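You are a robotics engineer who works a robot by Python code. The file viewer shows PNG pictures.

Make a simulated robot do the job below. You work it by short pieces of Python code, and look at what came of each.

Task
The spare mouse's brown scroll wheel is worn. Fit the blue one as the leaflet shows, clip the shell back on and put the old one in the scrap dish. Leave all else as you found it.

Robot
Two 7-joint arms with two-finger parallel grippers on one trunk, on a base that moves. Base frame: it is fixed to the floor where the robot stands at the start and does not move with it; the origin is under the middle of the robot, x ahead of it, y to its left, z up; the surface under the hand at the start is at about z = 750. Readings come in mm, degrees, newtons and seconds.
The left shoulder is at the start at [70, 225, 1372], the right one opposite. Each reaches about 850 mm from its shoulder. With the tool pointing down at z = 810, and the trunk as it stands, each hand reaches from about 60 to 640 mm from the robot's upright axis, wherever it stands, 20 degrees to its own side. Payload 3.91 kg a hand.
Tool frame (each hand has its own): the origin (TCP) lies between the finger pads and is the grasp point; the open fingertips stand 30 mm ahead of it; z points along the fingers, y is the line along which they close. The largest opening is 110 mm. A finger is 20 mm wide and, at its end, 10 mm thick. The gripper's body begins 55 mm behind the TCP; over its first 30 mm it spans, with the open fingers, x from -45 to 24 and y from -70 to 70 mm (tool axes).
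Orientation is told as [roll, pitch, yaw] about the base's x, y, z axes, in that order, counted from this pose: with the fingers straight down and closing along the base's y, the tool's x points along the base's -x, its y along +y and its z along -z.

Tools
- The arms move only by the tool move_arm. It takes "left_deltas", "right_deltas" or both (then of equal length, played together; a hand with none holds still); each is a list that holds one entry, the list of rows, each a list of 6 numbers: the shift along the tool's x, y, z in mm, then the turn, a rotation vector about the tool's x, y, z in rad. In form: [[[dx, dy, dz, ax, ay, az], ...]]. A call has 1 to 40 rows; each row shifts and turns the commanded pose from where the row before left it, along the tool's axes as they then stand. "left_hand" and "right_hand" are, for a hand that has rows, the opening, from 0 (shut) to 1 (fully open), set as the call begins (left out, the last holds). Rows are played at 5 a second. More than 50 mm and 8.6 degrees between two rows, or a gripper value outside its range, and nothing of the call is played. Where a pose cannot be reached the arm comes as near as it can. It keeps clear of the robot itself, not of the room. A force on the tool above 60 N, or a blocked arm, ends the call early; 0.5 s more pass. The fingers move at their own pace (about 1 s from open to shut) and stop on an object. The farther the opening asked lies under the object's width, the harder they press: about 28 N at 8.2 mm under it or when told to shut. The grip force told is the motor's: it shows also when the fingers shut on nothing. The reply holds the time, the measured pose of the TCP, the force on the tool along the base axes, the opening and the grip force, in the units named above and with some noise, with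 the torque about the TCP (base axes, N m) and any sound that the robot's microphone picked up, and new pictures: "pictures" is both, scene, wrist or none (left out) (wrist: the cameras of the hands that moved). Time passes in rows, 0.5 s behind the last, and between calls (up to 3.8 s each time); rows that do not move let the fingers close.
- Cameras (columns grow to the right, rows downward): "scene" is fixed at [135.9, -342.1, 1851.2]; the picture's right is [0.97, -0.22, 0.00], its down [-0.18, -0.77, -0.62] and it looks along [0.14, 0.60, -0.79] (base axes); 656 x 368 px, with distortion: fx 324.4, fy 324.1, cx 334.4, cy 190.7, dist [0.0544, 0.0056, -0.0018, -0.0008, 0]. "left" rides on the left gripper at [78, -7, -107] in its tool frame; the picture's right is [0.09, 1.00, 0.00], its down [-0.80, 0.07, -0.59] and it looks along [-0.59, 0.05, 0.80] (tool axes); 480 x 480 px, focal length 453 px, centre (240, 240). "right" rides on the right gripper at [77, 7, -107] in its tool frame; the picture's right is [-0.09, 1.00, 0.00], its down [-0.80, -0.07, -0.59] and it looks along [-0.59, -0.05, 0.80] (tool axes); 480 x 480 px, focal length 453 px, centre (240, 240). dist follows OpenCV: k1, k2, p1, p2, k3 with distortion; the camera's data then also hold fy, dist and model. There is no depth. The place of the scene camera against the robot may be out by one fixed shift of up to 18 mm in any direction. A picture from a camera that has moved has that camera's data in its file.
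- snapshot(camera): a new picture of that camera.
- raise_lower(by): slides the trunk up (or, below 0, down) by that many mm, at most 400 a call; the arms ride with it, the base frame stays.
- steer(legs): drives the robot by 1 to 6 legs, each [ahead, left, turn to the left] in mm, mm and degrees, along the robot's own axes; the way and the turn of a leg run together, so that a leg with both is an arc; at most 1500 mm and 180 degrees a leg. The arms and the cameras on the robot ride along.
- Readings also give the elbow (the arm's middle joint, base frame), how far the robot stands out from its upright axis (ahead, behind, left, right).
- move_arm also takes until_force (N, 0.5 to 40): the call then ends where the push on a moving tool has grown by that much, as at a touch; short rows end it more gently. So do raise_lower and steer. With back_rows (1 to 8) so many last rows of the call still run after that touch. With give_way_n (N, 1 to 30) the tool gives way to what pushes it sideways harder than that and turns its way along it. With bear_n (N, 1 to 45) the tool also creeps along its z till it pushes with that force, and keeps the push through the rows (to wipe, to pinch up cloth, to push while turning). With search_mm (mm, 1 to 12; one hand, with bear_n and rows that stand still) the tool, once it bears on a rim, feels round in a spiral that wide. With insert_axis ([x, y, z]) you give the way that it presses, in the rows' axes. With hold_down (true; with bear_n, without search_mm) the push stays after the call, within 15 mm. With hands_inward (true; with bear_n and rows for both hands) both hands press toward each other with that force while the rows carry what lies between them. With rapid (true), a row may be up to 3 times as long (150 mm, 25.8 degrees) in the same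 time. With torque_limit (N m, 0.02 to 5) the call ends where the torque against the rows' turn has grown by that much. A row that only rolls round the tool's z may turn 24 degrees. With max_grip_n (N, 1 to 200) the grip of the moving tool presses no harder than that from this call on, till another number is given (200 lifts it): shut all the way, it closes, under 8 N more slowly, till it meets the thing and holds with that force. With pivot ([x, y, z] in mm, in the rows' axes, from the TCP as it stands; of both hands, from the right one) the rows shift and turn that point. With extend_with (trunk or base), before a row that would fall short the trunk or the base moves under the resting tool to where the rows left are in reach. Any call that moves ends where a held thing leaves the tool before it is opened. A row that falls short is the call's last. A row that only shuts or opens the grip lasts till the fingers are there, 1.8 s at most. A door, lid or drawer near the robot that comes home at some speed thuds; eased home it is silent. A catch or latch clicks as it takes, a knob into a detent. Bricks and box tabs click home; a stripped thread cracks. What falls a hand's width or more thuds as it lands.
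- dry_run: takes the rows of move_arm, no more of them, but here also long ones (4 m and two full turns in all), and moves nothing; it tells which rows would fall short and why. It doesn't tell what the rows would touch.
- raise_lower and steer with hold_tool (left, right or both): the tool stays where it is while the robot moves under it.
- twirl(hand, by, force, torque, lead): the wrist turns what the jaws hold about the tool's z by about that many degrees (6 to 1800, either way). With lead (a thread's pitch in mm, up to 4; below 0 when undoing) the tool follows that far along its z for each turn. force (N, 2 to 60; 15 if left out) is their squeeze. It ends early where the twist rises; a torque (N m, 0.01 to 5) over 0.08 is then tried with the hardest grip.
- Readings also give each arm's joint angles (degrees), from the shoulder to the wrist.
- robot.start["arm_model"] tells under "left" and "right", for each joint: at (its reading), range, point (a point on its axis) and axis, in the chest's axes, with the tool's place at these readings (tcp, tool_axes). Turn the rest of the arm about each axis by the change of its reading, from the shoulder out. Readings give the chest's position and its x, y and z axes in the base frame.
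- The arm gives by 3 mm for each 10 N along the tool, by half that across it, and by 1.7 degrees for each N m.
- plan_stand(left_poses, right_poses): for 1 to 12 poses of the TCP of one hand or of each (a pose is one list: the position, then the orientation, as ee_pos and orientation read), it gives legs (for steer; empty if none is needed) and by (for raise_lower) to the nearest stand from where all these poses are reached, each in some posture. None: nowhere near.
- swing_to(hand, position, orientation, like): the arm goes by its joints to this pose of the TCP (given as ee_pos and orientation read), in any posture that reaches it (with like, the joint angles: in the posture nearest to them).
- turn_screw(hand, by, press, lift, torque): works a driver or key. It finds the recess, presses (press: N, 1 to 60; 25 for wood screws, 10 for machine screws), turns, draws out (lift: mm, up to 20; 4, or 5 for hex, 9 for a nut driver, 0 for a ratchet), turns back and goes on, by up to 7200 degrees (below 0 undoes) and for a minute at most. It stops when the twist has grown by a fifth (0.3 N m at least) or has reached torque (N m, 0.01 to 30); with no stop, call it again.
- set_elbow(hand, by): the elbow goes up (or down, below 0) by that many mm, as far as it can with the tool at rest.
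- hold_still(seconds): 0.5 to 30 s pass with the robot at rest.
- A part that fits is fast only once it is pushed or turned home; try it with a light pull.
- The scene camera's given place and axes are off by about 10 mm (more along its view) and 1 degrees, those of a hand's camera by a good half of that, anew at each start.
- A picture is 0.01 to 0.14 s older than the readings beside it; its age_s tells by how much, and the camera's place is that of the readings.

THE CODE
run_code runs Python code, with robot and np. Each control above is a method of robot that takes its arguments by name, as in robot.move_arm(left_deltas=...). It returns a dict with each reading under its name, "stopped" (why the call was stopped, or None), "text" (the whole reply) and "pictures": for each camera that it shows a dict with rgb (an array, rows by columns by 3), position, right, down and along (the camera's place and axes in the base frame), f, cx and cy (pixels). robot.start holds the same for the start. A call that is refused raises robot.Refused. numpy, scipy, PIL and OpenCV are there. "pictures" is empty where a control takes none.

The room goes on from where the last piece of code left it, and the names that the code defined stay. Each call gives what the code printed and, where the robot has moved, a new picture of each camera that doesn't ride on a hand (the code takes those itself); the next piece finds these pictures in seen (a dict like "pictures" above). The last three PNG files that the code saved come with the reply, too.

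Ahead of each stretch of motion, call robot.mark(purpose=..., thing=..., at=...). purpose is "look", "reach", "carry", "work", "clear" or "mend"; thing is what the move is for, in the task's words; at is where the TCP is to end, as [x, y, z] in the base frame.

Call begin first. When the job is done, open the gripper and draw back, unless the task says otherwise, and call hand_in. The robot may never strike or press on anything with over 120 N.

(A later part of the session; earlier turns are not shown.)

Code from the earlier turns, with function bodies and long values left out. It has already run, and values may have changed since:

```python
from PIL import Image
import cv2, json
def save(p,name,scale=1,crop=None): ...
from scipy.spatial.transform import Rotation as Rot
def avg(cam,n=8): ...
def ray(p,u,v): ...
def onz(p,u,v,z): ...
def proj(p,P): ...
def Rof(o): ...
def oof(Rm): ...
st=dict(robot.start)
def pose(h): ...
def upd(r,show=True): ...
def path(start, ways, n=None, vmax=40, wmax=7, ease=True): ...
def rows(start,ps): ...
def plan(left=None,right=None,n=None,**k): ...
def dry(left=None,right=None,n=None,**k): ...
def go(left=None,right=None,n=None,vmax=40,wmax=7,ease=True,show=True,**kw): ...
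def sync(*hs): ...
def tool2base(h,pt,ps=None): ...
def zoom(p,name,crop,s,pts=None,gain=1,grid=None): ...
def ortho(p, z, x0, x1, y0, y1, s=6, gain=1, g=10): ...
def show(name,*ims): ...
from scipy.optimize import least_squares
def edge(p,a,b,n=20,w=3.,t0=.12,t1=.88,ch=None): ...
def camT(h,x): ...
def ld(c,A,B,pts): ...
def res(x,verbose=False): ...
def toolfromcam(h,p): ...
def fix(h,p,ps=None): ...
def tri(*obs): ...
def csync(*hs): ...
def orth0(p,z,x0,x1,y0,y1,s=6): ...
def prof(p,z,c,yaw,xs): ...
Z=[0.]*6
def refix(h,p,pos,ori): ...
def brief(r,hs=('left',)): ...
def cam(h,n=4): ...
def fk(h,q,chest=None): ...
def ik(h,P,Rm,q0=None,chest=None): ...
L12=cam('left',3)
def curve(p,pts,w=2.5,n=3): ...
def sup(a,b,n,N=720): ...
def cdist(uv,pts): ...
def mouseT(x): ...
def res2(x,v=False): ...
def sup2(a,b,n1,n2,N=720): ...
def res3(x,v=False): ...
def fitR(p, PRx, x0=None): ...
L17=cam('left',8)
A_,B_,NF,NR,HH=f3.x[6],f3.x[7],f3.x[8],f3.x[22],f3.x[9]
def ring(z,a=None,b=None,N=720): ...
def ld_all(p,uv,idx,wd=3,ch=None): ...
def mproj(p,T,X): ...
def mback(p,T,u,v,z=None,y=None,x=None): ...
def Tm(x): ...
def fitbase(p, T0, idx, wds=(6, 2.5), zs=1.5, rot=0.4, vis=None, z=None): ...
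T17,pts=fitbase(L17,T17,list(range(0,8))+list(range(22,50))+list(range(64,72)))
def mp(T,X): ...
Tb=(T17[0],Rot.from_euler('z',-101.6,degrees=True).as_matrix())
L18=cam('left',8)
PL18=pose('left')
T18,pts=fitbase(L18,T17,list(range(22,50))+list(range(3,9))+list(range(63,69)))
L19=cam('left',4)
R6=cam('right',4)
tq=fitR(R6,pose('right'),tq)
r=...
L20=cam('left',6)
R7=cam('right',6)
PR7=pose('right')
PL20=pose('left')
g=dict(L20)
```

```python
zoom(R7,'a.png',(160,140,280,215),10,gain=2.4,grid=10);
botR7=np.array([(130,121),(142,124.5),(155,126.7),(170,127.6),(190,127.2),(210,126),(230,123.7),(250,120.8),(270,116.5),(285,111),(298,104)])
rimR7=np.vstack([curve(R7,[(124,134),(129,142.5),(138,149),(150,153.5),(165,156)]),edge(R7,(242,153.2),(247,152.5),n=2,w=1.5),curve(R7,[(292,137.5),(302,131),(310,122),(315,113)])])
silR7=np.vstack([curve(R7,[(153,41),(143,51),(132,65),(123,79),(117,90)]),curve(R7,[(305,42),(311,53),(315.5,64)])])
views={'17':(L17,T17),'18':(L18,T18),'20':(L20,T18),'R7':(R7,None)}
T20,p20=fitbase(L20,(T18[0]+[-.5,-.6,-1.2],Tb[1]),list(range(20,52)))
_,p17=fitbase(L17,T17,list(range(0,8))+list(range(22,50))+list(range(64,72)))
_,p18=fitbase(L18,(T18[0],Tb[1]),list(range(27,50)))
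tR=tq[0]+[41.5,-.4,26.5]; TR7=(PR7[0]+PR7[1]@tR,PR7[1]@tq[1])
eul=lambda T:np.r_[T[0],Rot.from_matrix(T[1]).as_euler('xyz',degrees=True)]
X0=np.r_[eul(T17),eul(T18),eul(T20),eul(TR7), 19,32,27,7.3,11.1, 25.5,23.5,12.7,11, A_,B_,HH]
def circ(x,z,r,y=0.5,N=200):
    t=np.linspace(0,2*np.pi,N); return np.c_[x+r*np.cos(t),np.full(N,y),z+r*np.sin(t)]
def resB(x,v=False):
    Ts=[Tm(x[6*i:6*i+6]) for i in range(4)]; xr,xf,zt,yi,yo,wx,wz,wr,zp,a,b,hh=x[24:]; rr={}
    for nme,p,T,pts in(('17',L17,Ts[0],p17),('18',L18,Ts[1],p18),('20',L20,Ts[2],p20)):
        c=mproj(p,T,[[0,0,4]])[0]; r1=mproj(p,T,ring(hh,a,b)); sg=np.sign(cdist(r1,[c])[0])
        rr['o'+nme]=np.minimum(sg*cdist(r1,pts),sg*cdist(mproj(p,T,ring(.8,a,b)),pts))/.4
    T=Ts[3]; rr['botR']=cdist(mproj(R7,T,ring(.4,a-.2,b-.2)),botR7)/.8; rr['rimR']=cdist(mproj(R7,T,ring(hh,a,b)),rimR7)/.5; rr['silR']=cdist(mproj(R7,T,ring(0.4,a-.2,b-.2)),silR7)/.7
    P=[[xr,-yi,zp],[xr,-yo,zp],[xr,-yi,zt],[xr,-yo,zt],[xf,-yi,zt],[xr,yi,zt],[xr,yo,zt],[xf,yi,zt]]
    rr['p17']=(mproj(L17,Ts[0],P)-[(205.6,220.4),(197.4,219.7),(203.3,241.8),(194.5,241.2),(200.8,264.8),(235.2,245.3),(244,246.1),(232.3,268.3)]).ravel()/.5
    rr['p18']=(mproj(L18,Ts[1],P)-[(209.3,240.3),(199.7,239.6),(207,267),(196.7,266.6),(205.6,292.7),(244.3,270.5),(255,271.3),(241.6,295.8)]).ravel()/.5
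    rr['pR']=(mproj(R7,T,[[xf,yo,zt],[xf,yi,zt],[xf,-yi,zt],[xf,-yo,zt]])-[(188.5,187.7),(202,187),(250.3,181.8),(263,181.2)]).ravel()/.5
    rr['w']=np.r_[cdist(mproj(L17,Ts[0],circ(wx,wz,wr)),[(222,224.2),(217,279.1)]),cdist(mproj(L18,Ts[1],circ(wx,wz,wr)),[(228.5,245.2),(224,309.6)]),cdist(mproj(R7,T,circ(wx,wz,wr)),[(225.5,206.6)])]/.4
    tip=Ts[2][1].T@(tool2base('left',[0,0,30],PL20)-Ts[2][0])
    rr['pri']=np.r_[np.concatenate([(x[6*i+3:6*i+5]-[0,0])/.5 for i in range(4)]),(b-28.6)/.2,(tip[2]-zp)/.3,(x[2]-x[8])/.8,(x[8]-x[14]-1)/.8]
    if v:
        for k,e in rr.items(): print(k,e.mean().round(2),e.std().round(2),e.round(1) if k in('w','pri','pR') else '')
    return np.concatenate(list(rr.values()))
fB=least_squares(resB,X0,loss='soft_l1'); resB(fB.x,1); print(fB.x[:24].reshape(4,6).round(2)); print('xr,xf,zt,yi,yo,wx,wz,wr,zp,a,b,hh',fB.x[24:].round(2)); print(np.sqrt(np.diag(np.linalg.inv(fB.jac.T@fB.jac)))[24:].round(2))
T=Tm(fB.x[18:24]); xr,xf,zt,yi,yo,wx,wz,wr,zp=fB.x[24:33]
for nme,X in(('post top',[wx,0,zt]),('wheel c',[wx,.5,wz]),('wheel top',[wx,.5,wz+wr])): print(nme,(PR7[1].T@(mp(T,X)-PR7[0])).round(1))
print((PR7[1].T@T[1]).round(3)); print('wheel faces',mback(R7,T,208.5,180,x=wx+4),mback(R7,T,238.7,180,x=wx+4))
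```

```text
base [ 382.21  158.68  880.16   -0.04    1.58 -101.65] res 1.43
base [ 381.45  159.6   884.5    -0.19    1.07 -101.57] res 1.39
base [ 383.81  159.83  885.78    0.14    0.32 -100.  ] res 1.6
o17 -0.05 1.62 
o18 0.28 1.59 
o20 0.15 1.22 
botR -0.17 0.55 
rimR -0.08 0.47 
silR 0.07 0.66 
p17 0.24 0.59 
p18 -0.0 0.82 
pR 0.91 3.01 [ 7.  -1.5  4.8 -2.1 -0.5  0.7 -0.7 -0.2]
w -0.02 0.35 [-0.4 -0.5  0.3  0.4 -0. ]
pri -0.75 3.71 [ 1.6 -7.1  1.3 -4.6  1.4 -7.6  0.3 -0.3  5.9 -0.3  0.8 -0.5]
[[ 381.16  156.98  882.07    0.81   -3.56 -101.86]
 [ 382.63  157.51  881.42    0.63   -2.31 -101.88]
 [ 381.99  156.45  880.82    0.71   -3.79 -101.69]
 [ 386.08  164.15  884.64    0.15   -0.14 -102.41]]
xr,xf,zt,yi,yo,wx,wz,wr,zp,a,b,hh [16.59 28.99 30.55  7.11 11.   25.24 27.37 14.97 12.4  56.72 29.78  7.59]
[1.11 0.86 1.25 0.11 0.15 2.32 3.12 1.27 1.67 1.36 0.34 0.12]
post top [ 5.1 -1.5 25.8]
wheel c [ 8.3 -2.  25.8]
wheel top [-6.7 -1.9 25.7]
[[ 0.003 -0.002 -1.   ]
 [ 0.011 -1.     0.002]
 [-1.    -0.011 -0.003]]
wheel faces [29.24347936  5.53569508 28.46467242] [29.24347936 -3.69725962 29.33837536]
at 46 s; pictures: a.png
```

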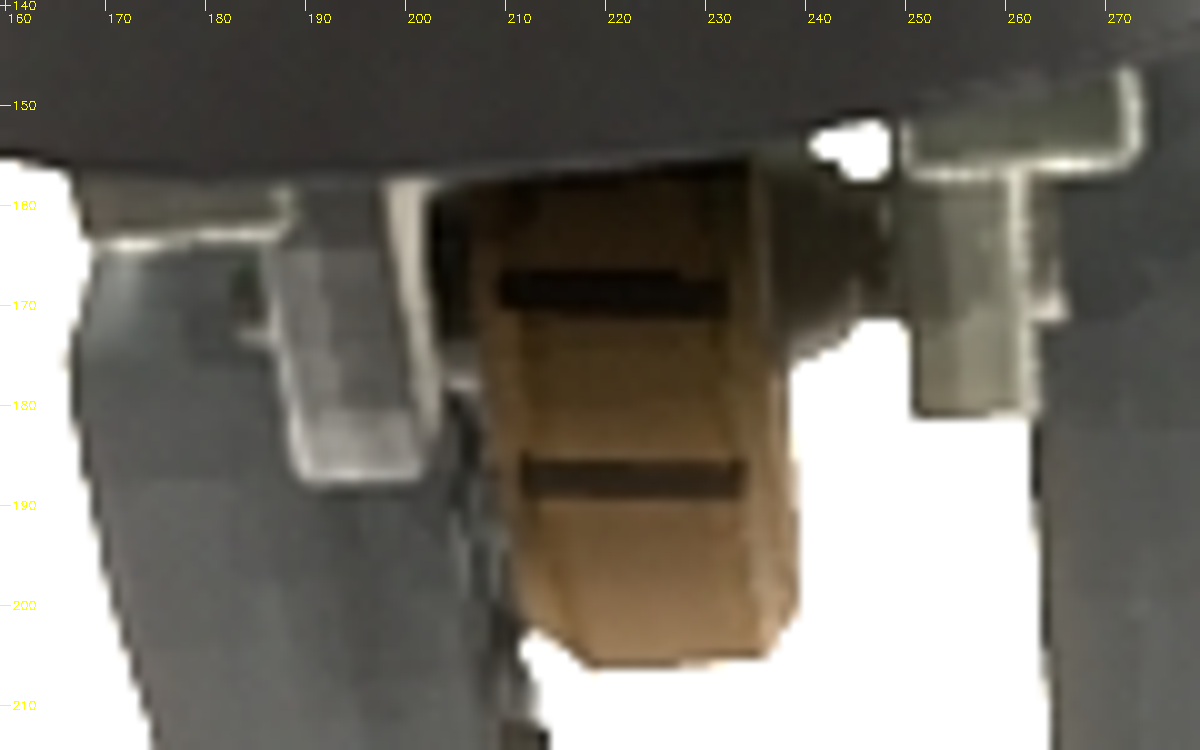

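```python
X0=np.r_[eul(T17),eul(T17),eul(T17),eul(TR7), 19,32,27,7.3,11.1, 25.5,23.5,12.7,11, A_,B_,HH,NF,NR]
for i in range(3): X0[6*i+2]=883; X0[6*i+3:6*i+5]=0
def ring2(z,a,b,n1,n2,N=720): return np.c_[sup2(a,b,n1,n2,N),np.full(N,z)]
def resB(x,v=False):
    Ts=[Tm(x[6*i:6*i+6]) for i in range(4)]; xr,xf,zt,yi,yo,wx,wz,wr,zp,a,b,hh,n1,n2=x[24:]; rr={}
    rg=lambda z,s=0:ring2(z,a-s,b-s,n1,n2)
    for nme,p,T,pts in(('17',L17,Ts[0],p17),('18',L18,Ts[1],p18),('20',L20,Ts[2],p20)):
        c=mproj(p,T,[[0,0,4]])[0]; r1=mproj(p,T,rg(hh)); sg=np.sign(cdist(r1,[c])[0])
        rr['o'+nme]=np.maximum(sg*cdist(r1,pts),sg*cdist(mproj(p,T,rg(.8)),pts))/.5
    T=Ts[3]; rr['botR']=cdist(mproj(R7,T,rg(.4,.2)),botR7)/.8; rr['rimR']=cdist(mproj(R7,T,rg(hh)),rimR7)/.5; rr['silR']=cdist(mproj(R7,T,rg(0.4,.2)),silR7)/.7
    P=[[xr,-yi,zp],[xr,-yo,zp],[xr,-yi,zt],[xr,-yo,zt],[xf,-yi,zt],[xr,yi,zt],[xr,yo,zt],[xf,yi,zt]]
    rr['p17']=(mproj(L17,Ts[0],P)-[(205.6,220.4),(197.4,219.7),(203.3,241.8),(194.5,241.2),(200.8,264.8),(235.2,245.3),(244,246.1),(232.3,268.3)]).ravel()/.5
    rr['p18']=(mproj(L18,Ts[1],P)-[(209.3,240.3),(199.7,239.6),(207,267),(196.7,266.6),(205.6,292.7),(244.3,270.5),(255,271.3),(241.6,295.8)]).ravel()/.5
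    rr['pR']=(mproj(R7,T,[[xf,yo,zt],[xf,yi,zt],[xf,-yi,zt],[xf,-yo,zt]])-[(189,188),(201.5,187.3),(250.8,181.5),(263.3,181.2)]).ravel()/.7
    rr['w']=np.r_[cdist(mproj(L17,Ts[0],circ(wx,wz,wr)),[(222,224.2),(217,279.1)]),cdist(mproj(L18,Ts[1],circ(wx,wz,wr)),[(228.5,245.2),(224,309.6)]),cdist(mproj(R7,T,circ(wx,wz,wr)),[(225.5,206.3)])]/.4
    tip=Ts[2][1].T@(tool2base('left',[0,0,30],PL20)-Ts[2][0])
    rr['pri']=np.r_[np.concatenate([(x[6*i+3:6*i+5]-[0,0])/.4 for i in range(4)]),(b-28.6)/.1,(tip[2]-zp)/.3,(x[2]-x[8])/.8,(x[8]-x[14]-1)/.8,(wx-(xr+xf)/2)/.3]
    if v:
        for k,e in rr.items(): print(k,e.mean().round(2),e.std().round(2),e.round(1) if k in('w','pri','pR','o17') else '')
    return np.concatenate(list(rr.values()))
fB=least_squares(resB,X0,loss='soft_l1'); resB(fB.x,1); print(fB.x[:24].reshape(4,6).round(2)); print('xr,xf,zt,yi,yo,wx,wz,wr,zp,a,b,hh',fB.x[24:].round(2)); print(np.sqrt(np.diag(np.linalg.inv(fB.jac.T@fB.jac)))[24:].round(2))
T=Tm(fB.x[18:24]); xr,xf,zt,yi,yo,wx,wz,wr,zp=fB.x[24:33]
for nme,X in(('post top',[wx,0,zt]),('wheel c',[wx,.5,wz]),('wheel top',[wx,.5,wz+wr])): print(nme,(PR7[1].T@(mp(T,X)-PR7[0])).round(1))
print((PR7[1].T@T[1]).round(3)); print('wheel faces',mback(R7,T,208.5,180,x=wx+4),mback(R7,T,238.7,180,x=wx+4))
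```

```text
o17 -0.06 1.02 [ 3.7  0.7 -2.3 -0.7  0.8  0.6  0.4 -4.  -0.4 -0.2 -0.1  0.  -0.5  0.2 -0.8 -0.2 -0.3  1.4 -0.2 -0.3  0.2  0.4  0.   0.2  0.   0.2 -0.2 -0.3  0.7  0.1  0.
 -0.2  0.1 -0.2 -0.7 -1.2  0.5  0.3  0.4  0.7 -0.7 -0.4 -0.1 -0.7]
o18 0.16 1.08 
o20 0.17 0.63 
botR 0.08 0.5 
rimR -0.03 0.35 
silR 0.03 0.25 
p17 0.12 0.38 
p18 -0.04 0.61 
pR 0.25 0.82 [ 0.2 -0.6  0.8 -1.1 -0.2  1.7  0.6  0.7]
w 0.02 0.26 [-0.2 -0.2  0.2  0.4 -0.1]
pri 0.19 0.73 [ 0.7  0.4  0.6  0.4 -0.2 -0.5  0.2 -1.1 -0.9  0.5  0.5  1.9  0. ]
[[ 381.38  159.18  883.84    0.27    0.17 -101.75]
 [ 382.87  159.43  883.45    0.22    0.14 -101.87]
 [ 382.1   158.34  880.95   -0.09   -0.18 -101.84]
 [ 384.46  158.99  883.04    0.07   -0.43 -102.08]]
xr,xf,zt,yi,yo,wx,wz,wr,zp,a,b,hh [18.02 31.01 28.14  7.13 10.93 24.53 26.15 13.38 11.23 54.5  28.51  7.42  2.7   2.69]
[0.36 0.39 0.45 0.08 0.09 0.47 1.17 0.68 0.51 0.34 0.11 0.1  0.03 0.02]
post top [ 9.  -1.1 21.2]
wheel c [11.  -1.6 21.2]
wheel top [-2.4 -1.6 21.3]
[[-0.002 -0.    -1.   ]
 [ 0.005 -1.     0.   ]
 [-1.    -0.005  0.002]]
wheel faces [28.52831525  5.27274387 27.50576565] [28.52831525 -3.62586115 28.30904759]
at 46 s; pictures: none, as the robot has not moved
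```

```python
r=upd(robot.move_arm(right_deltas=[[[-1.5,-1.1,0,0,0,0],[-1.2,-0.8,0,0,0,0],Z,Z,Z]],right_hand=0.0),False); brief(r,('left','right'))
R8=cam('right',4); L21=cam('left',4)
show('a.png',zoom(R8,None,(150,110,300,260),5,gain=2.2),zoom(L21,None,(160,200,290,320),6,gain=1.5))
```

```text
time: 47.3
left_ee_pos: [384.7, 169.1, 922.2]
left_orientation: [-0.1, 0.2, -101.7]
left_wrist_force: [1.2, -1.2, 0.3]
left_mean force: [0.46, -0.16, 0.04]
left_wrist_torque: [0.01, -0.01, 0.05]
left_grip_width: 21.0
left_finger_force: 28.7
right_ee_pos: [374.8, 113.9, 924.4]
right_orientation: [15.2, -89.6, 63.1]
right_wrist_force: [-1.4, 1.2, 1.1]
right_mean force: [-0.56, -0.44, 0.29]
right_wrist_torque: [0.02, -0.02, 0.04]
right_grip_width: 6.8
right_finger_force: 28.0
at 47 s; pictures: scene, a.png
```

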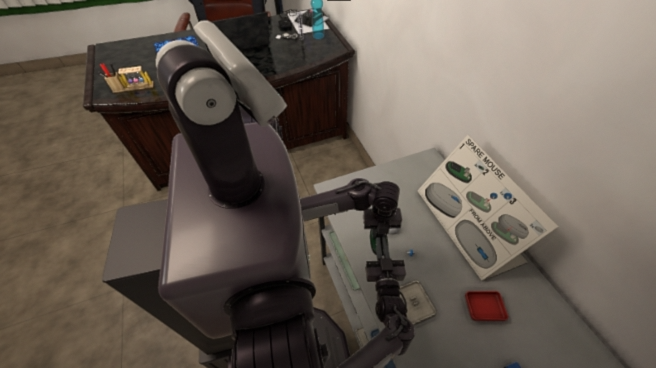

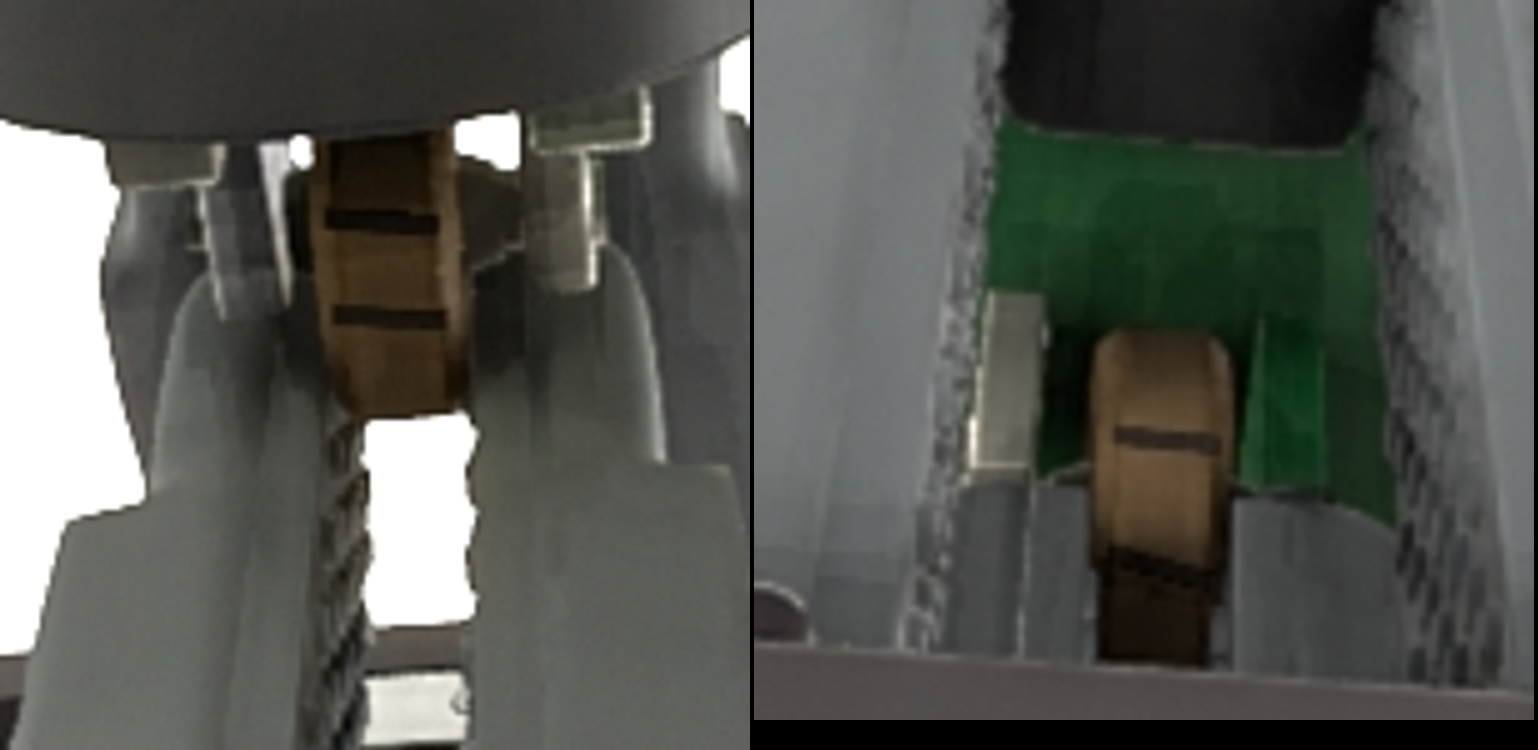

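```python
robot.mark(purpose='work',thing="the brown scroll wheel",at=[385,169,900])
r=upd(robot.move_arm(left_deltas=[[[0,0,1.5,0,0,0]]*6+[[0,0,3,0,0,0],[0,0,4,0,0,0],[0,0,4,0,0,0],[0,0,3,0,0,0]]],until_force=14),False); brief(r,('left','right'))
R9=cam('right',6); L22=cam('left',8); PR9=pose('right'); PL22=pose('left')
show('a.png',zoom(R9,None,(150,40,300,230),5,gain=2.2,grid=10),zoom(L22,None,(160,190,290,320),7,gain=1.5,grid=10))
```

```text
time: 49.7
left_ee_pos: [386.4, 169.6, 900.1]
left_orientation: [-0.1, 0.1, -101.7]
left_wrist_force: [0.3, 0.2, -0.4]
left_wrist_torque: [0.01, 0.03, 0.01]
left_grip_width: 21.0
left_finger_force: 27.9
right_ee_pos: [375.1, 113.9, 924.3]
right_orientation: [13.0, -89.6, 65.4]
right_wrist_force: [-0.4, -0.1, -0.3]
right_wrist_torque: [0.0, -0.01, 0.01]
right_grip_width: 6.8
right_finger_force: 28.1
at 50 s; pictures: scene, a.png
```

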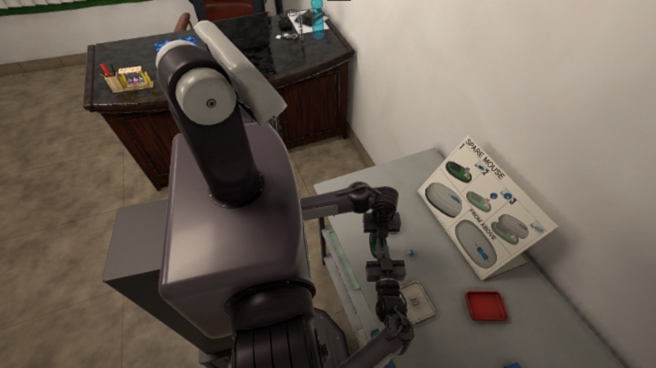

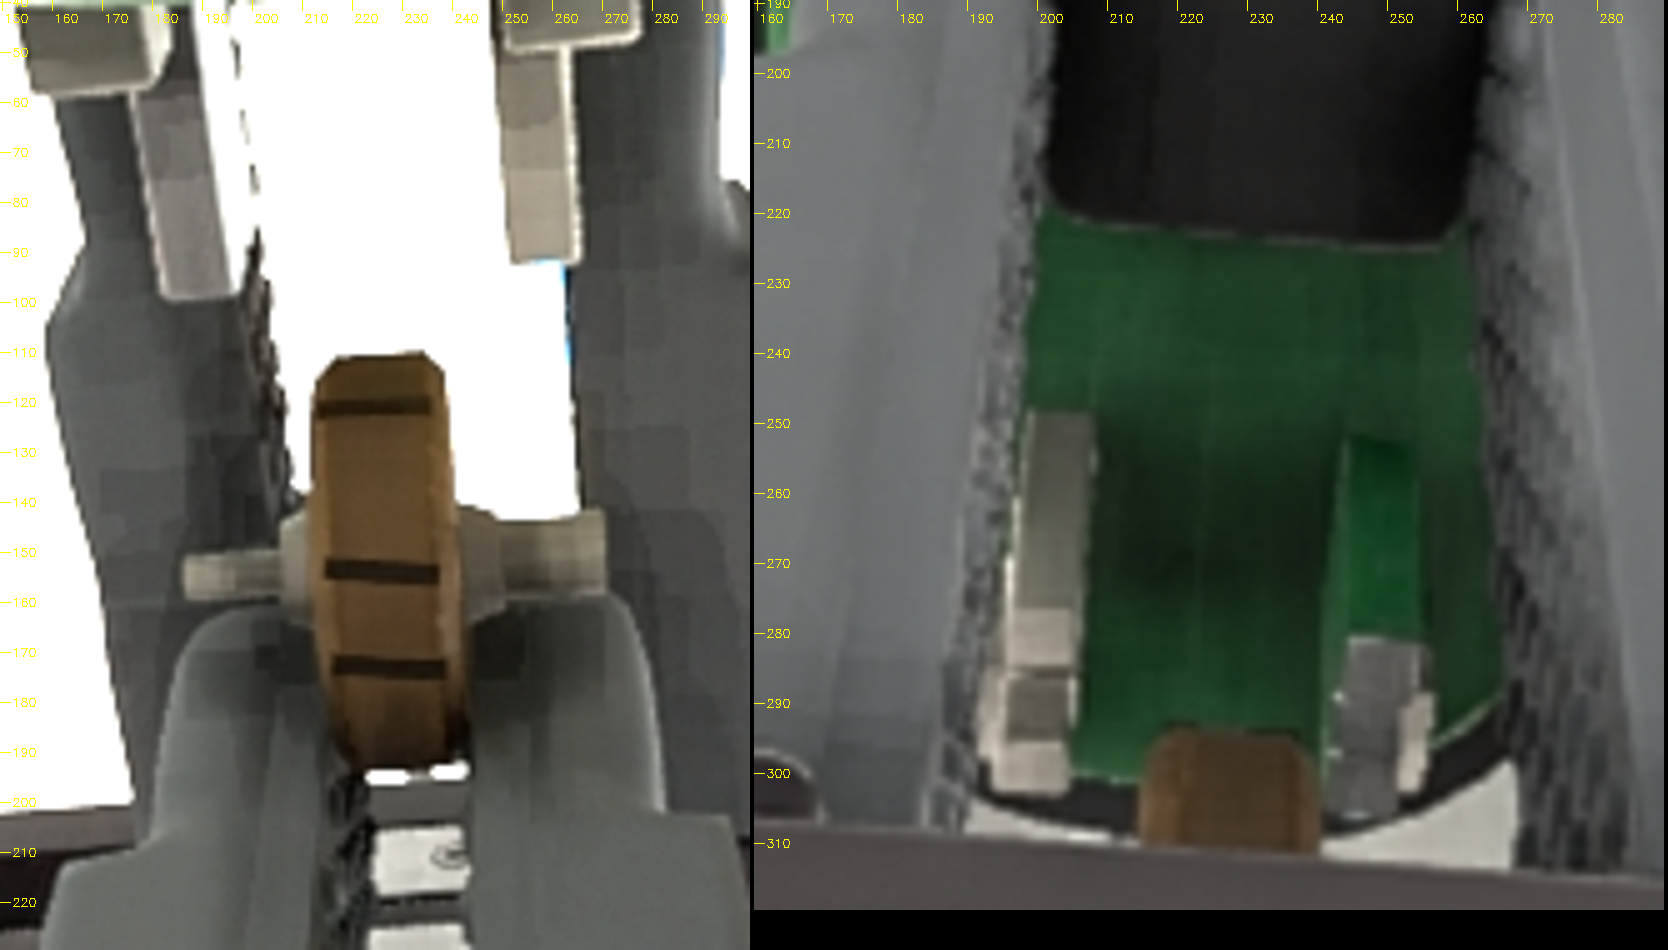

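```python
sync()
robot.mark(purpose='carry',thing="the mouse's base",at=[398,266,790])
r=go(left=[([391,205,880],[0,0,-103]),([398,258,825],[0,0,-106]),([398,266,798],[0,0,-106])],right=[([378,60,930],[0,-82,68]),([450,-85,905],[0,-50,22])],vmax=30,wmax=6,show=False); brief(r,('left','right'))
r=upd(robot.move_arm(left_deltas=[[[0,0,2.5,0,0,0]]*2+[[0,0,1.0,0,0,0]]*8],until_force=2.5),False); brief(r)
L23=cam('left',4); R10=cam('right',4); sF=avg('scene',10)
show('a.png',zoom(L23,None,(0,0,480,340),2,gain=1.2),zoom(R10,None,(0,0,480,340),2,gain=1.3))
```

```text
time: 53.9
left_ee_pos: [397.7, 266.9, 797.7]
left_orientation: [-0.1, -0.3, -106.1]
left_wrist_force: [0.0, 0.4, 0.0]
left_wrist_torque: [0.01, -0.03, -0.01]
left_grip_width: 21.0
left_finger_force: 28.0
right_ee_pos: [450.1, -85.5, 905.2]
right_orientation: [-0.2, -50.0, 22.1]
right_wrist_force: [-0.4, 0.3, -0.4]
right_wrist_torque: [-0.02, -0.02, 0.0]
right_grip_width: 6.8
right_finger_force: 28.2
time: 55.6
left_ee_pos: [398.6, 267.0, 792.0]
left_orientation: [0.1, -0.2, -106.1]
left_wrist_force: [-0.3, -0.4, -0.4]
left_wrist_torque: [0.03, -0.03, -0.02]
left_grip_width: 21.0
left_finger_force: 27.7
stopped in row 6 (left hand): the force on the tool changed by as much as was asked; the commanded pose now lies on the row's line, as far along as the tool got
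at 56 s; pictures: scene, a.png
```

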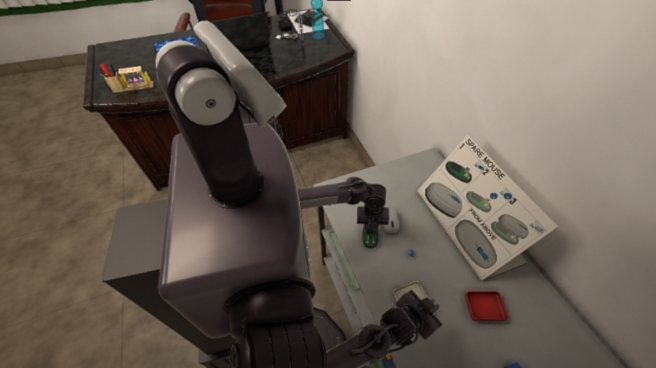

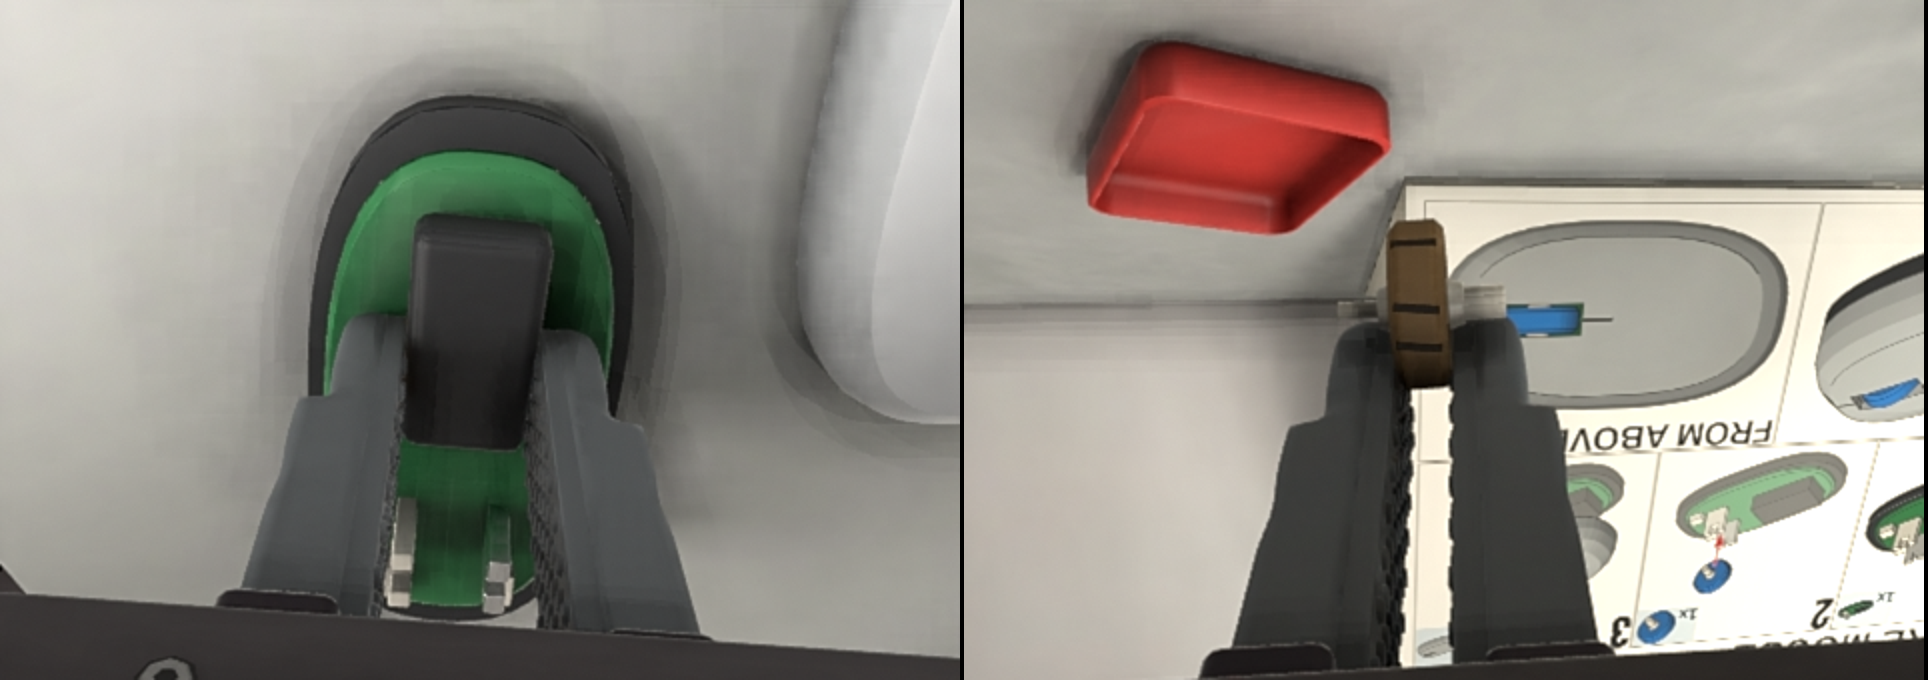

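```python
R10=cam('right',10)
im=zoom(R10,None,(340,215,480,335),9); Image.fromarray(im[::-1,::-1]).save('a.png')
WR,WH,WC=12.2,4.3,1.3
def wheelpts(N=48):
    t=np.linspace(0,2*np.pi,N,endpoint=False); c=lambda y,r:np.c_[r*np.cos(t),np.full(N,y),r*np.sin(t)]
    return np.vstack([c(-WH,WR-WC),c(-WH+WC,WR),c(WH-WC,WR),c(WH,WR-WC)])
def hullp(uv):
    h=cv2.convexHull(uv.astype('float32'),returnPoints=False)[:,0]; return uv[np.r_[h,h[0]]]
def wT(x):  # centre, azimuth and elevation of the thin end (wheel's +y)
    return np.array(x[:3]),Rot.from_euler('xz',[x[4],x[3]-90],degrees=True).as_matrix()
def bluecont(p,box,thr=.5):
    from skimage import measure
    return None
def blue_edge(p,box,frac=.5):
    a=p['rgb'][box[1]:box[3],box[0]:box[2]]; b=(a[...,2]-a[...,0])/(a.sum(2)+20)
    s=8; B=cv2.resize(b.astype('float32'),None,fx=s,fy=s,interpolation=cv2.INTER_CUBIC)
    hi=np.percentile(B[B>.12],30); m=(B>frac*hi*.8).astype('uint8')
    cs,_=cv2.findContours(m,cv2.RETR_EXTERNAL,cv2.CHAIN_APPROX_NONE); c=np.vstack([k[:,0] for k in cs if len(k)>40]).astype(float)
    hp=hullp(c); d=np.abs(cdist(hp,c)); c=c[d<3]
    return ((c+.5)/s-.5+box[:2])[::max(1,len(c)//60)]
e12=blue_edge(L12,(425,52,480,112))
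def e(x):
    T=wT(x); return np.r_[cdist(hullp(mproj(L12,T,wheelpts())),e12)/.5/3,(mproj(L12,T,[[0,-13.1,0],[0,11.9,0]])-[(435.6,76),(470.5,88.8)]).ravel()/.7,(x[2]-761.7)/1]
s=least_squares(e,[515,150,762,-20,0],loss='soft_l1'); print(s.x.round(1),s.fun[-5:].round(1),s.fun[:-5].std()); Wx=s.x
zoom(L12,'b.png',(420,45,480,120),10,np.vstack([hullp(mproj(L12,wT(Wx),wheelpts())),mproj(L12,wT(Wx),[[0,-13.1,0],[0,11.9,0]])]),gain=1.4,grid=10);
```

```text
[513.6 146.5 761.5 -22.4   1. ] [-1.6 -0.5  0.5  0.4 -0.2] 0.11090326487387342
at 56 s; pictures: a.png, b.png
```

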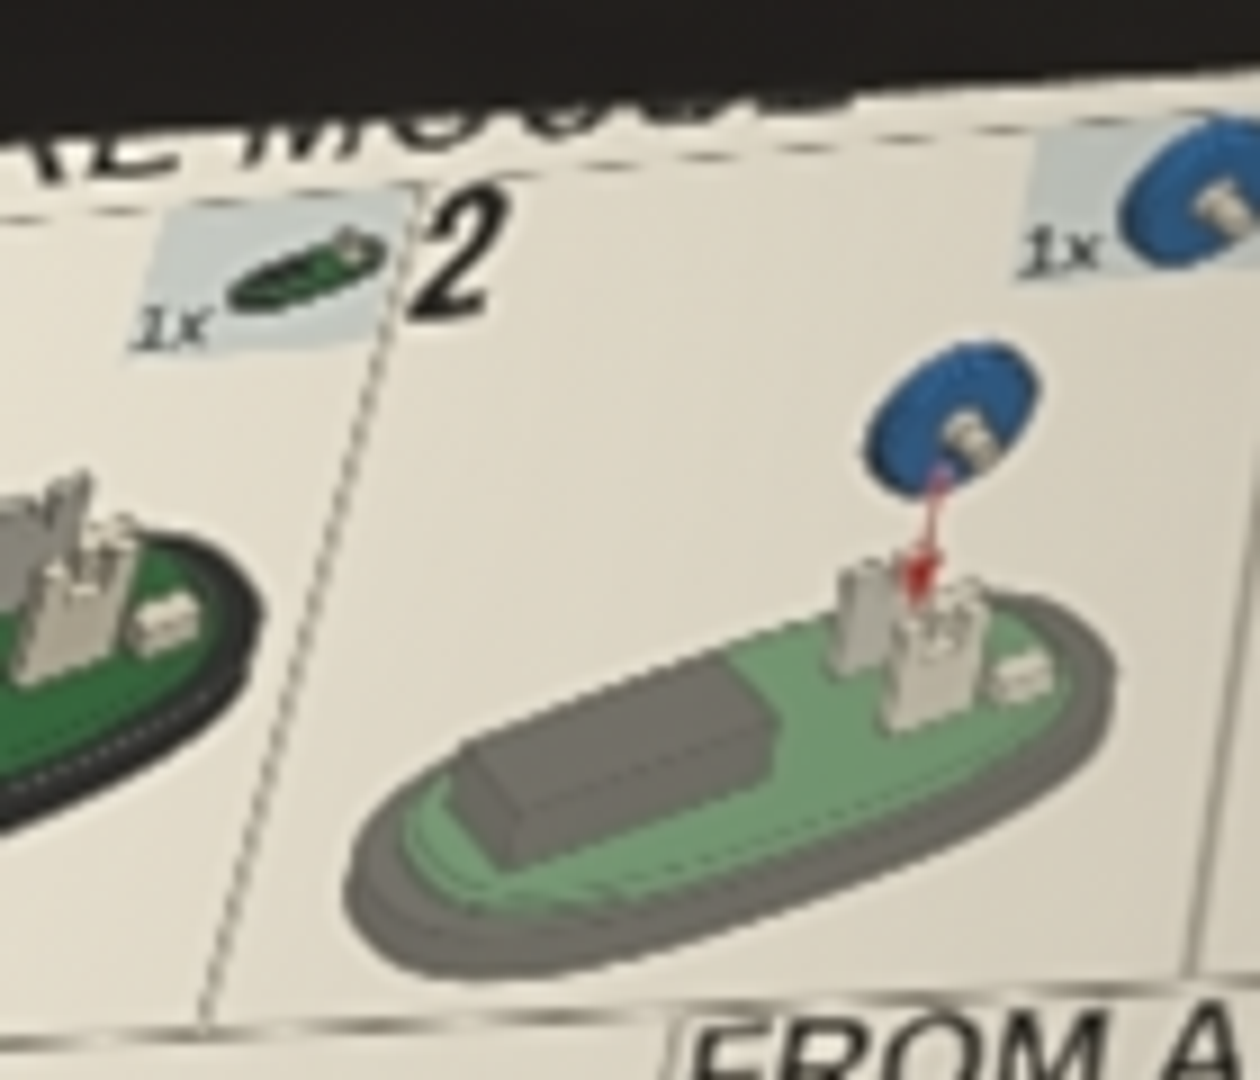

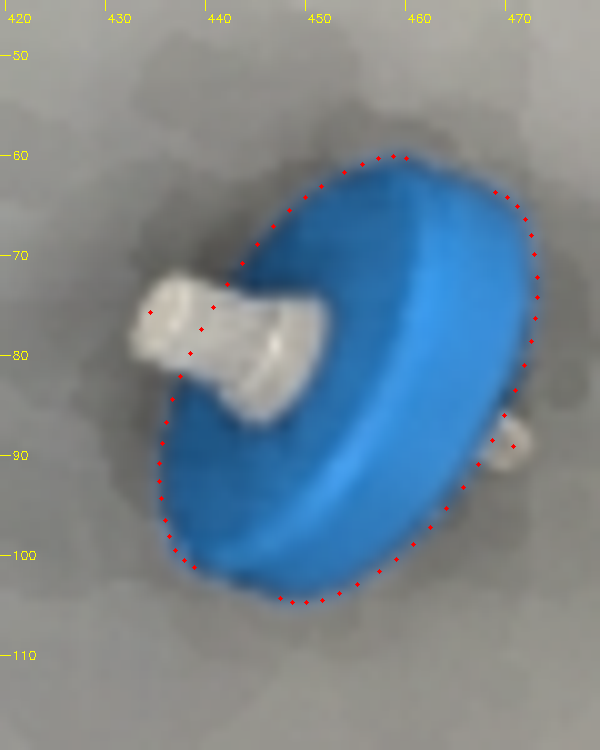

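```python
base_tcp=pose('left')
robot.mark(purpose='clear',thing="the mouse's base",at=[399,267,822])
r=upd(robot.move_arm(left_deltas=[[[0,0,0.6,0,0,0],Z]],left_hand=0.29),False); brief(r)
L24=cam('left',6); PL24=pose('left'); sync('left')
wy=Wx[3]-90; fw=np.array([np.cos(np.radians(wy)),np.sin(np.radians(wy)),0])
tg=np.array([Wx[0],Wx[1],797])+6.5*fw
robot.mark(purpose='reach',thing="the blue scroll wheel",at=list(map(float,tg.round())))
r=go(left=[([400,266,818],[0,0,-106]),([450,212,835],[0,0,-109]),(tg+[0,0,20],[0,0,wy])],vmax=28,show=False); brief(r)
L25=cam('left',6); PL25=pose('left')
zoom(L25,'a.png',(150,70,330,250),6,np.vstack([hullp(mproj(L25,wT(Wx),wheelpts())),mproj(L25,wT(Wx),[[0,-13.1,0],[0,11.9,0]])]),gain=1.3,grid=10);
```

```text
time: 56.6
left_ee_pos: [398.2, 267.1, 791.7]
left_orientation: [0.4, -0.4, -106.2]
left_wrist_force: [-0.3, 0.4, 0.9]
left_wrist_torque: [0.02, 0.01, 0.03]
left_grip_width: 32.2
left_finger_force: 0.1
time: 59.3
left_ee_pos: [511.7, 137.9, 816.7]
left_orientation: [-0.1, 0.1, -112.1]
left_wrist_force: [0.8, -0.1, 0.4]
left_wrist_torque: [0.02, 0.04, 0.02]
left_grip_width: 32.2
left_finger_force: 0.0
at 59 s; pictures: scene, a.png
```

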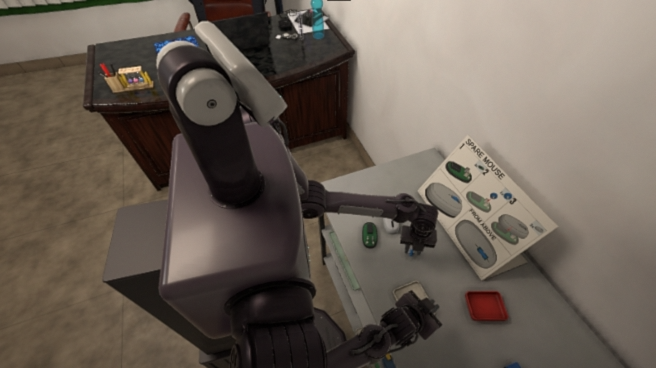

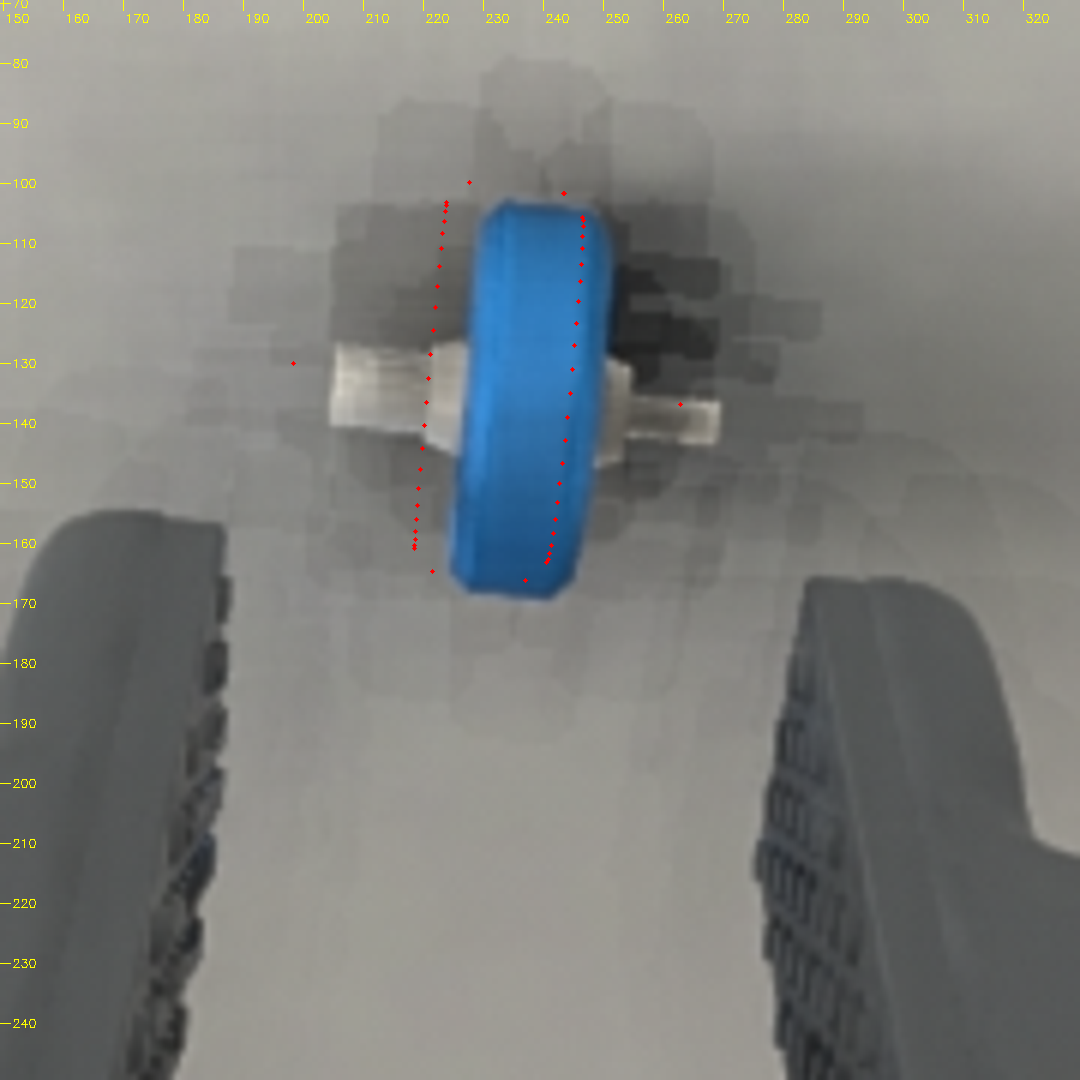

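```python
def fitwheel(p,box,x0,zc=None,ends=None,free=False):
    pts=blue_edge(p,box)
    def e(x):
        global WR,WH
        if free: WR,WH=x[5],x[6]
        T=wT(x); o=[cdist(hullp(mproj(p,T,wheelpts())),pts)/.5/3,[(x[2]-(zc+WR))/.3,x[4]/.5]]
        if ends is not None: o.append((mproj(p,T,[[0,-12.5,0],[0,12.2,0]])-ends).ravel()/1)
        return np.concatenate(o)
    s=least_squares(e,np.r_[x0[:5],WR,WH] if free else x0[:5],loss='soft_l1'); e(s.x); print(s.x.round(2),s.fun[-6:].round(1)); return s.x
Wx=fitwheel(L25,(215,95,260,178),Wx,749.6,[(205,133.7),(269.5,140)],True)
T=wT(Wx); print('wheel in tool',PL25[1].T@(T[0]-PL25[0]),PL25[1].T@T[1][:,1])
for nme,uv in dict(thickend=(205,133.7),collarL=(220.7,135),faceL=(227,136),faceR=(249.6,138),collarR=(254.2,138.5),thinend=(269.5,140)).items(): print(nme,mback(L25,T,*uv,z=0).round(2))
```

```text
[515.23 144.82 761.82 -23.15  -0.09  12.21   4.08] [ 0.  -0.2  0.2 -0.5 -0.8  0.2]
wheel in tool [ 7.63808506  0.76004945 54.88807136] [-0.01839699  0.99983075 -0.00013002]
thickend [  0.22 -12.57   0.  ]
collarL [ 0.04 -6.51  0.  ]
faceL [ 0.17 -4.06  0.  ]
faceR [-0.04  4.72  0.  ]
collarR [-0.04  6.52  0.  ]
thinend [-0.12 12.51  0.  ]
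at 59 s; pictures: none, as the robot has not moved
```

```python
d=np.array([1.1,0.76,19.6,0,0,0.018])
r=upd(robot.move_arm(left_deltas=[[list(d*k) for k in(.2,.35,.3,.15)]],left_hand=0.17),False); brief(r)
L26=cam('left',6); PL26=pose('left')
Wx2=fitwheel(L26,(212,105,265,195),Wx,749.6)
T=wT(Wx2); print('wheel in tool',PL26[1].T@(T[0]-PL26[0]),PL26[1].T@T[1][:,1])
zoom(L26,'a.png',(170,90,310,230),7,hullp(mproj(L26,T,wheelpts())),gain=1.4,grid=10);
```

```text
time: 60.4
left_ee_pos: [512.5, 142.0, 796.2]
left_orientation: [-0.1, 0.1, -113.2]
left_wrist_force: [-0.1, 0.1, 0.1]
left_wrist_torque: [0.03, -0.01, 0.02]
left_grip_width: 19.1
left_finger_force: 0.1
[515.62 147.49 761.22 -24.17   0.08] [-1.1 -1.1 -1.1 -1.1 -2.   0.2]
wheel in tool [ 6.21746487  0.76638251 34.9877996 ] [-0.01683967  0.99985338 -0.00310554]
at 60 s; pictures: scene, a.png
```

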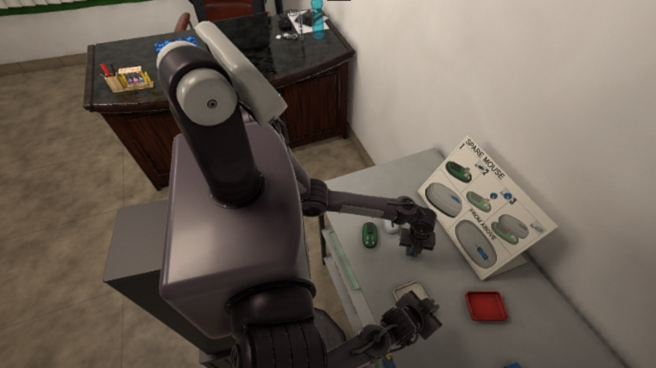

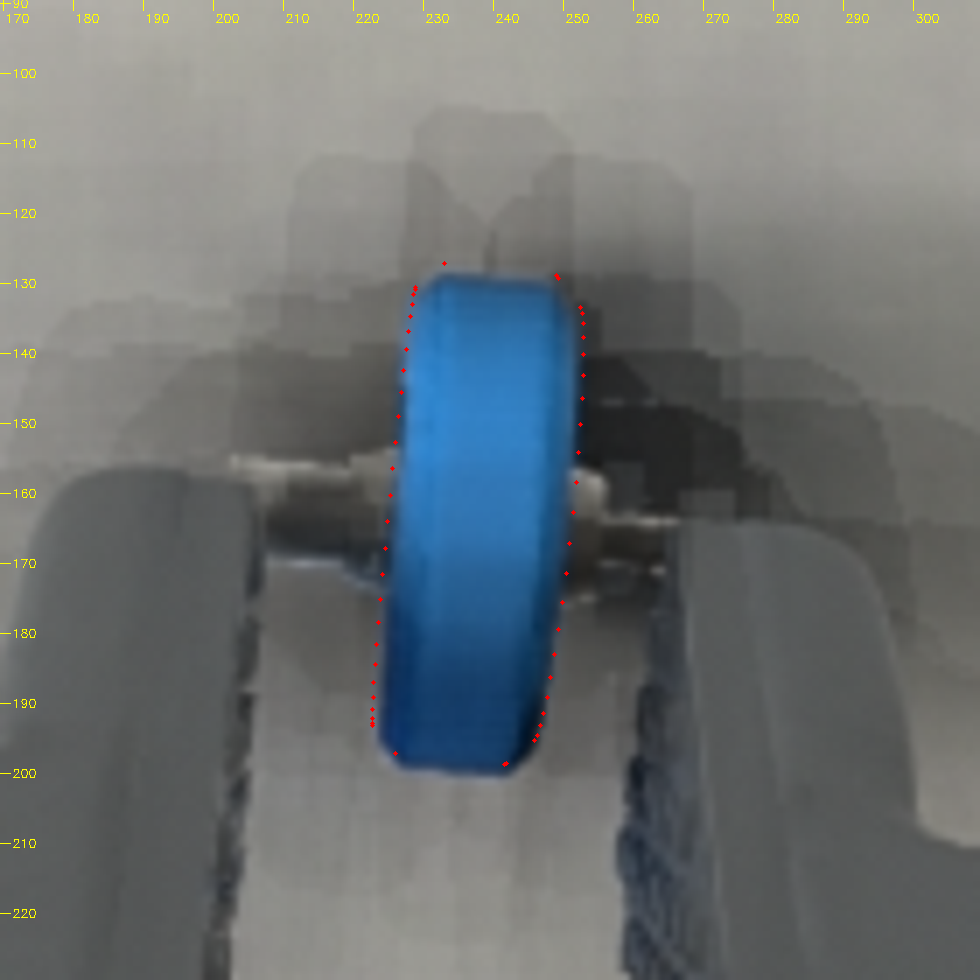

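```python
r=upd(robot.move_arm(left_deltas=[[[-0.8,0.6,0,0,0,0.008],Z,Z]],left_hand=0.0),False); brief(r)
L27=cam('left',6); PL27=pose('left')
zoom(L27,'a.png',(170,90,310,230),7,gain=1.4,grid=10);
```

```text
time: 61.2
left_ee_pos: [512.0, 140.3, 795.5]
left_orientation: [-0.2, 0.1, -113.6]
left_wrist_force: [-0.3, 0.1, -0.5]
left_mean force: [-0.18, 0.32, 0.26]
left_wrist_torque: [-0.02, -0.02, -0.03]
left_grip_width: 6.9
left_finger_force: 27.6
at 61 s; pictures: scene, a.png
```

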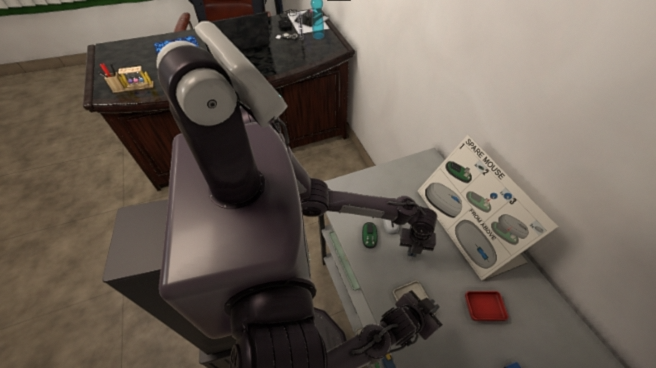

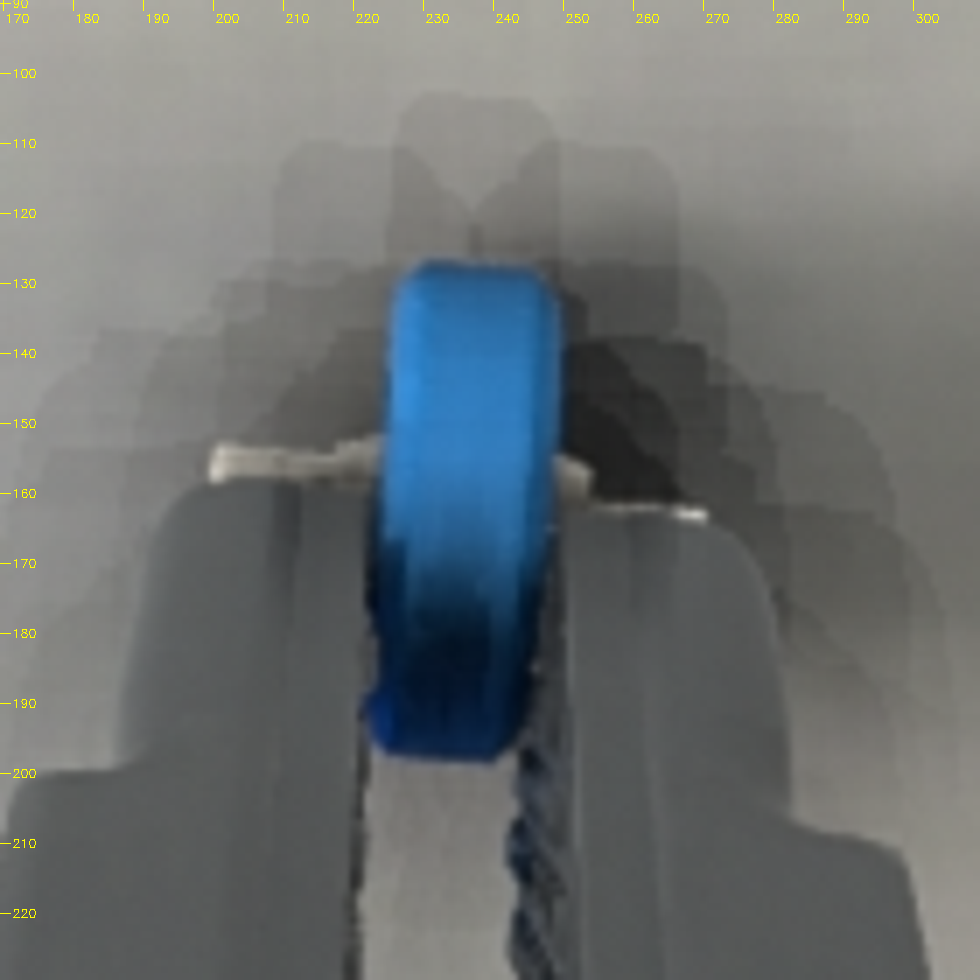

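```python
A_,B_,HH,NF,NR=fB.x[33:38]
T0=(np.array([398.2,267.1,750.2])+12*np.array([np.cos(np.radians(-106.2)),np.sin(np.radians(-106.2)),0]),Rot.from_euler('z',-106.2,degrees=True).as_matrix())
T24,p24=fitbase(L24,T0,list(range(23,50)),zs=.5,rot=.2)
wt=np.array([6.7,0,34.1])
yawb=eul(T24)[5]; Rt=Rof([0,0,yawb])
seat=mp((T24[0],Rot.from_euler('z',yawb,degrees=True).as_matrix()),[24.5,0,25]); print(seat)
hov=seat+[0,0,18]-Rt@wt; print(hov)
sync('left')
robot.mark(purpose='carry',thing="the blue scroll wheel",at=list(map(float,(seat-Rt@wt).round())))
r=go(left=[([508,143,818],[0,0,-113]),([445,185,838],[0,0,-109]),(hov,[0,0,yawb])],vmax=28,show=False); brief(r)
L28=cam('left',8); PL28=pose('left')
g=dict(L28); g['rgb']=255*(L28['rgb']/255)**0.75
zoom(g,'a.png',(130,0,350,240),5,grid=10);
zoom(L28,'b.png',(190,85,290,205),10,gain=1.4,grid=10);
```

```text
base [ 393.97  256.45  750.07    0.      0.   -105.6 ] res 2.82
[387.38497432 232.8495756  775.06958428]
[385.58345805 226.39631758 827.16958428]
time: 63.4
left_ee_pos: [385.8, 226.5, 827.0]
left_orientation: [0.0, 0.1, -105.9]
left_wrist_force: [0.1, -0.4, 0.1]
left_wrist_torque: [0.07, 0.01, 0.01]
left_grip_width: 6.8
left_finger_force: 28.2
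at 63 s; pictures: scene, a.png, b.png
```

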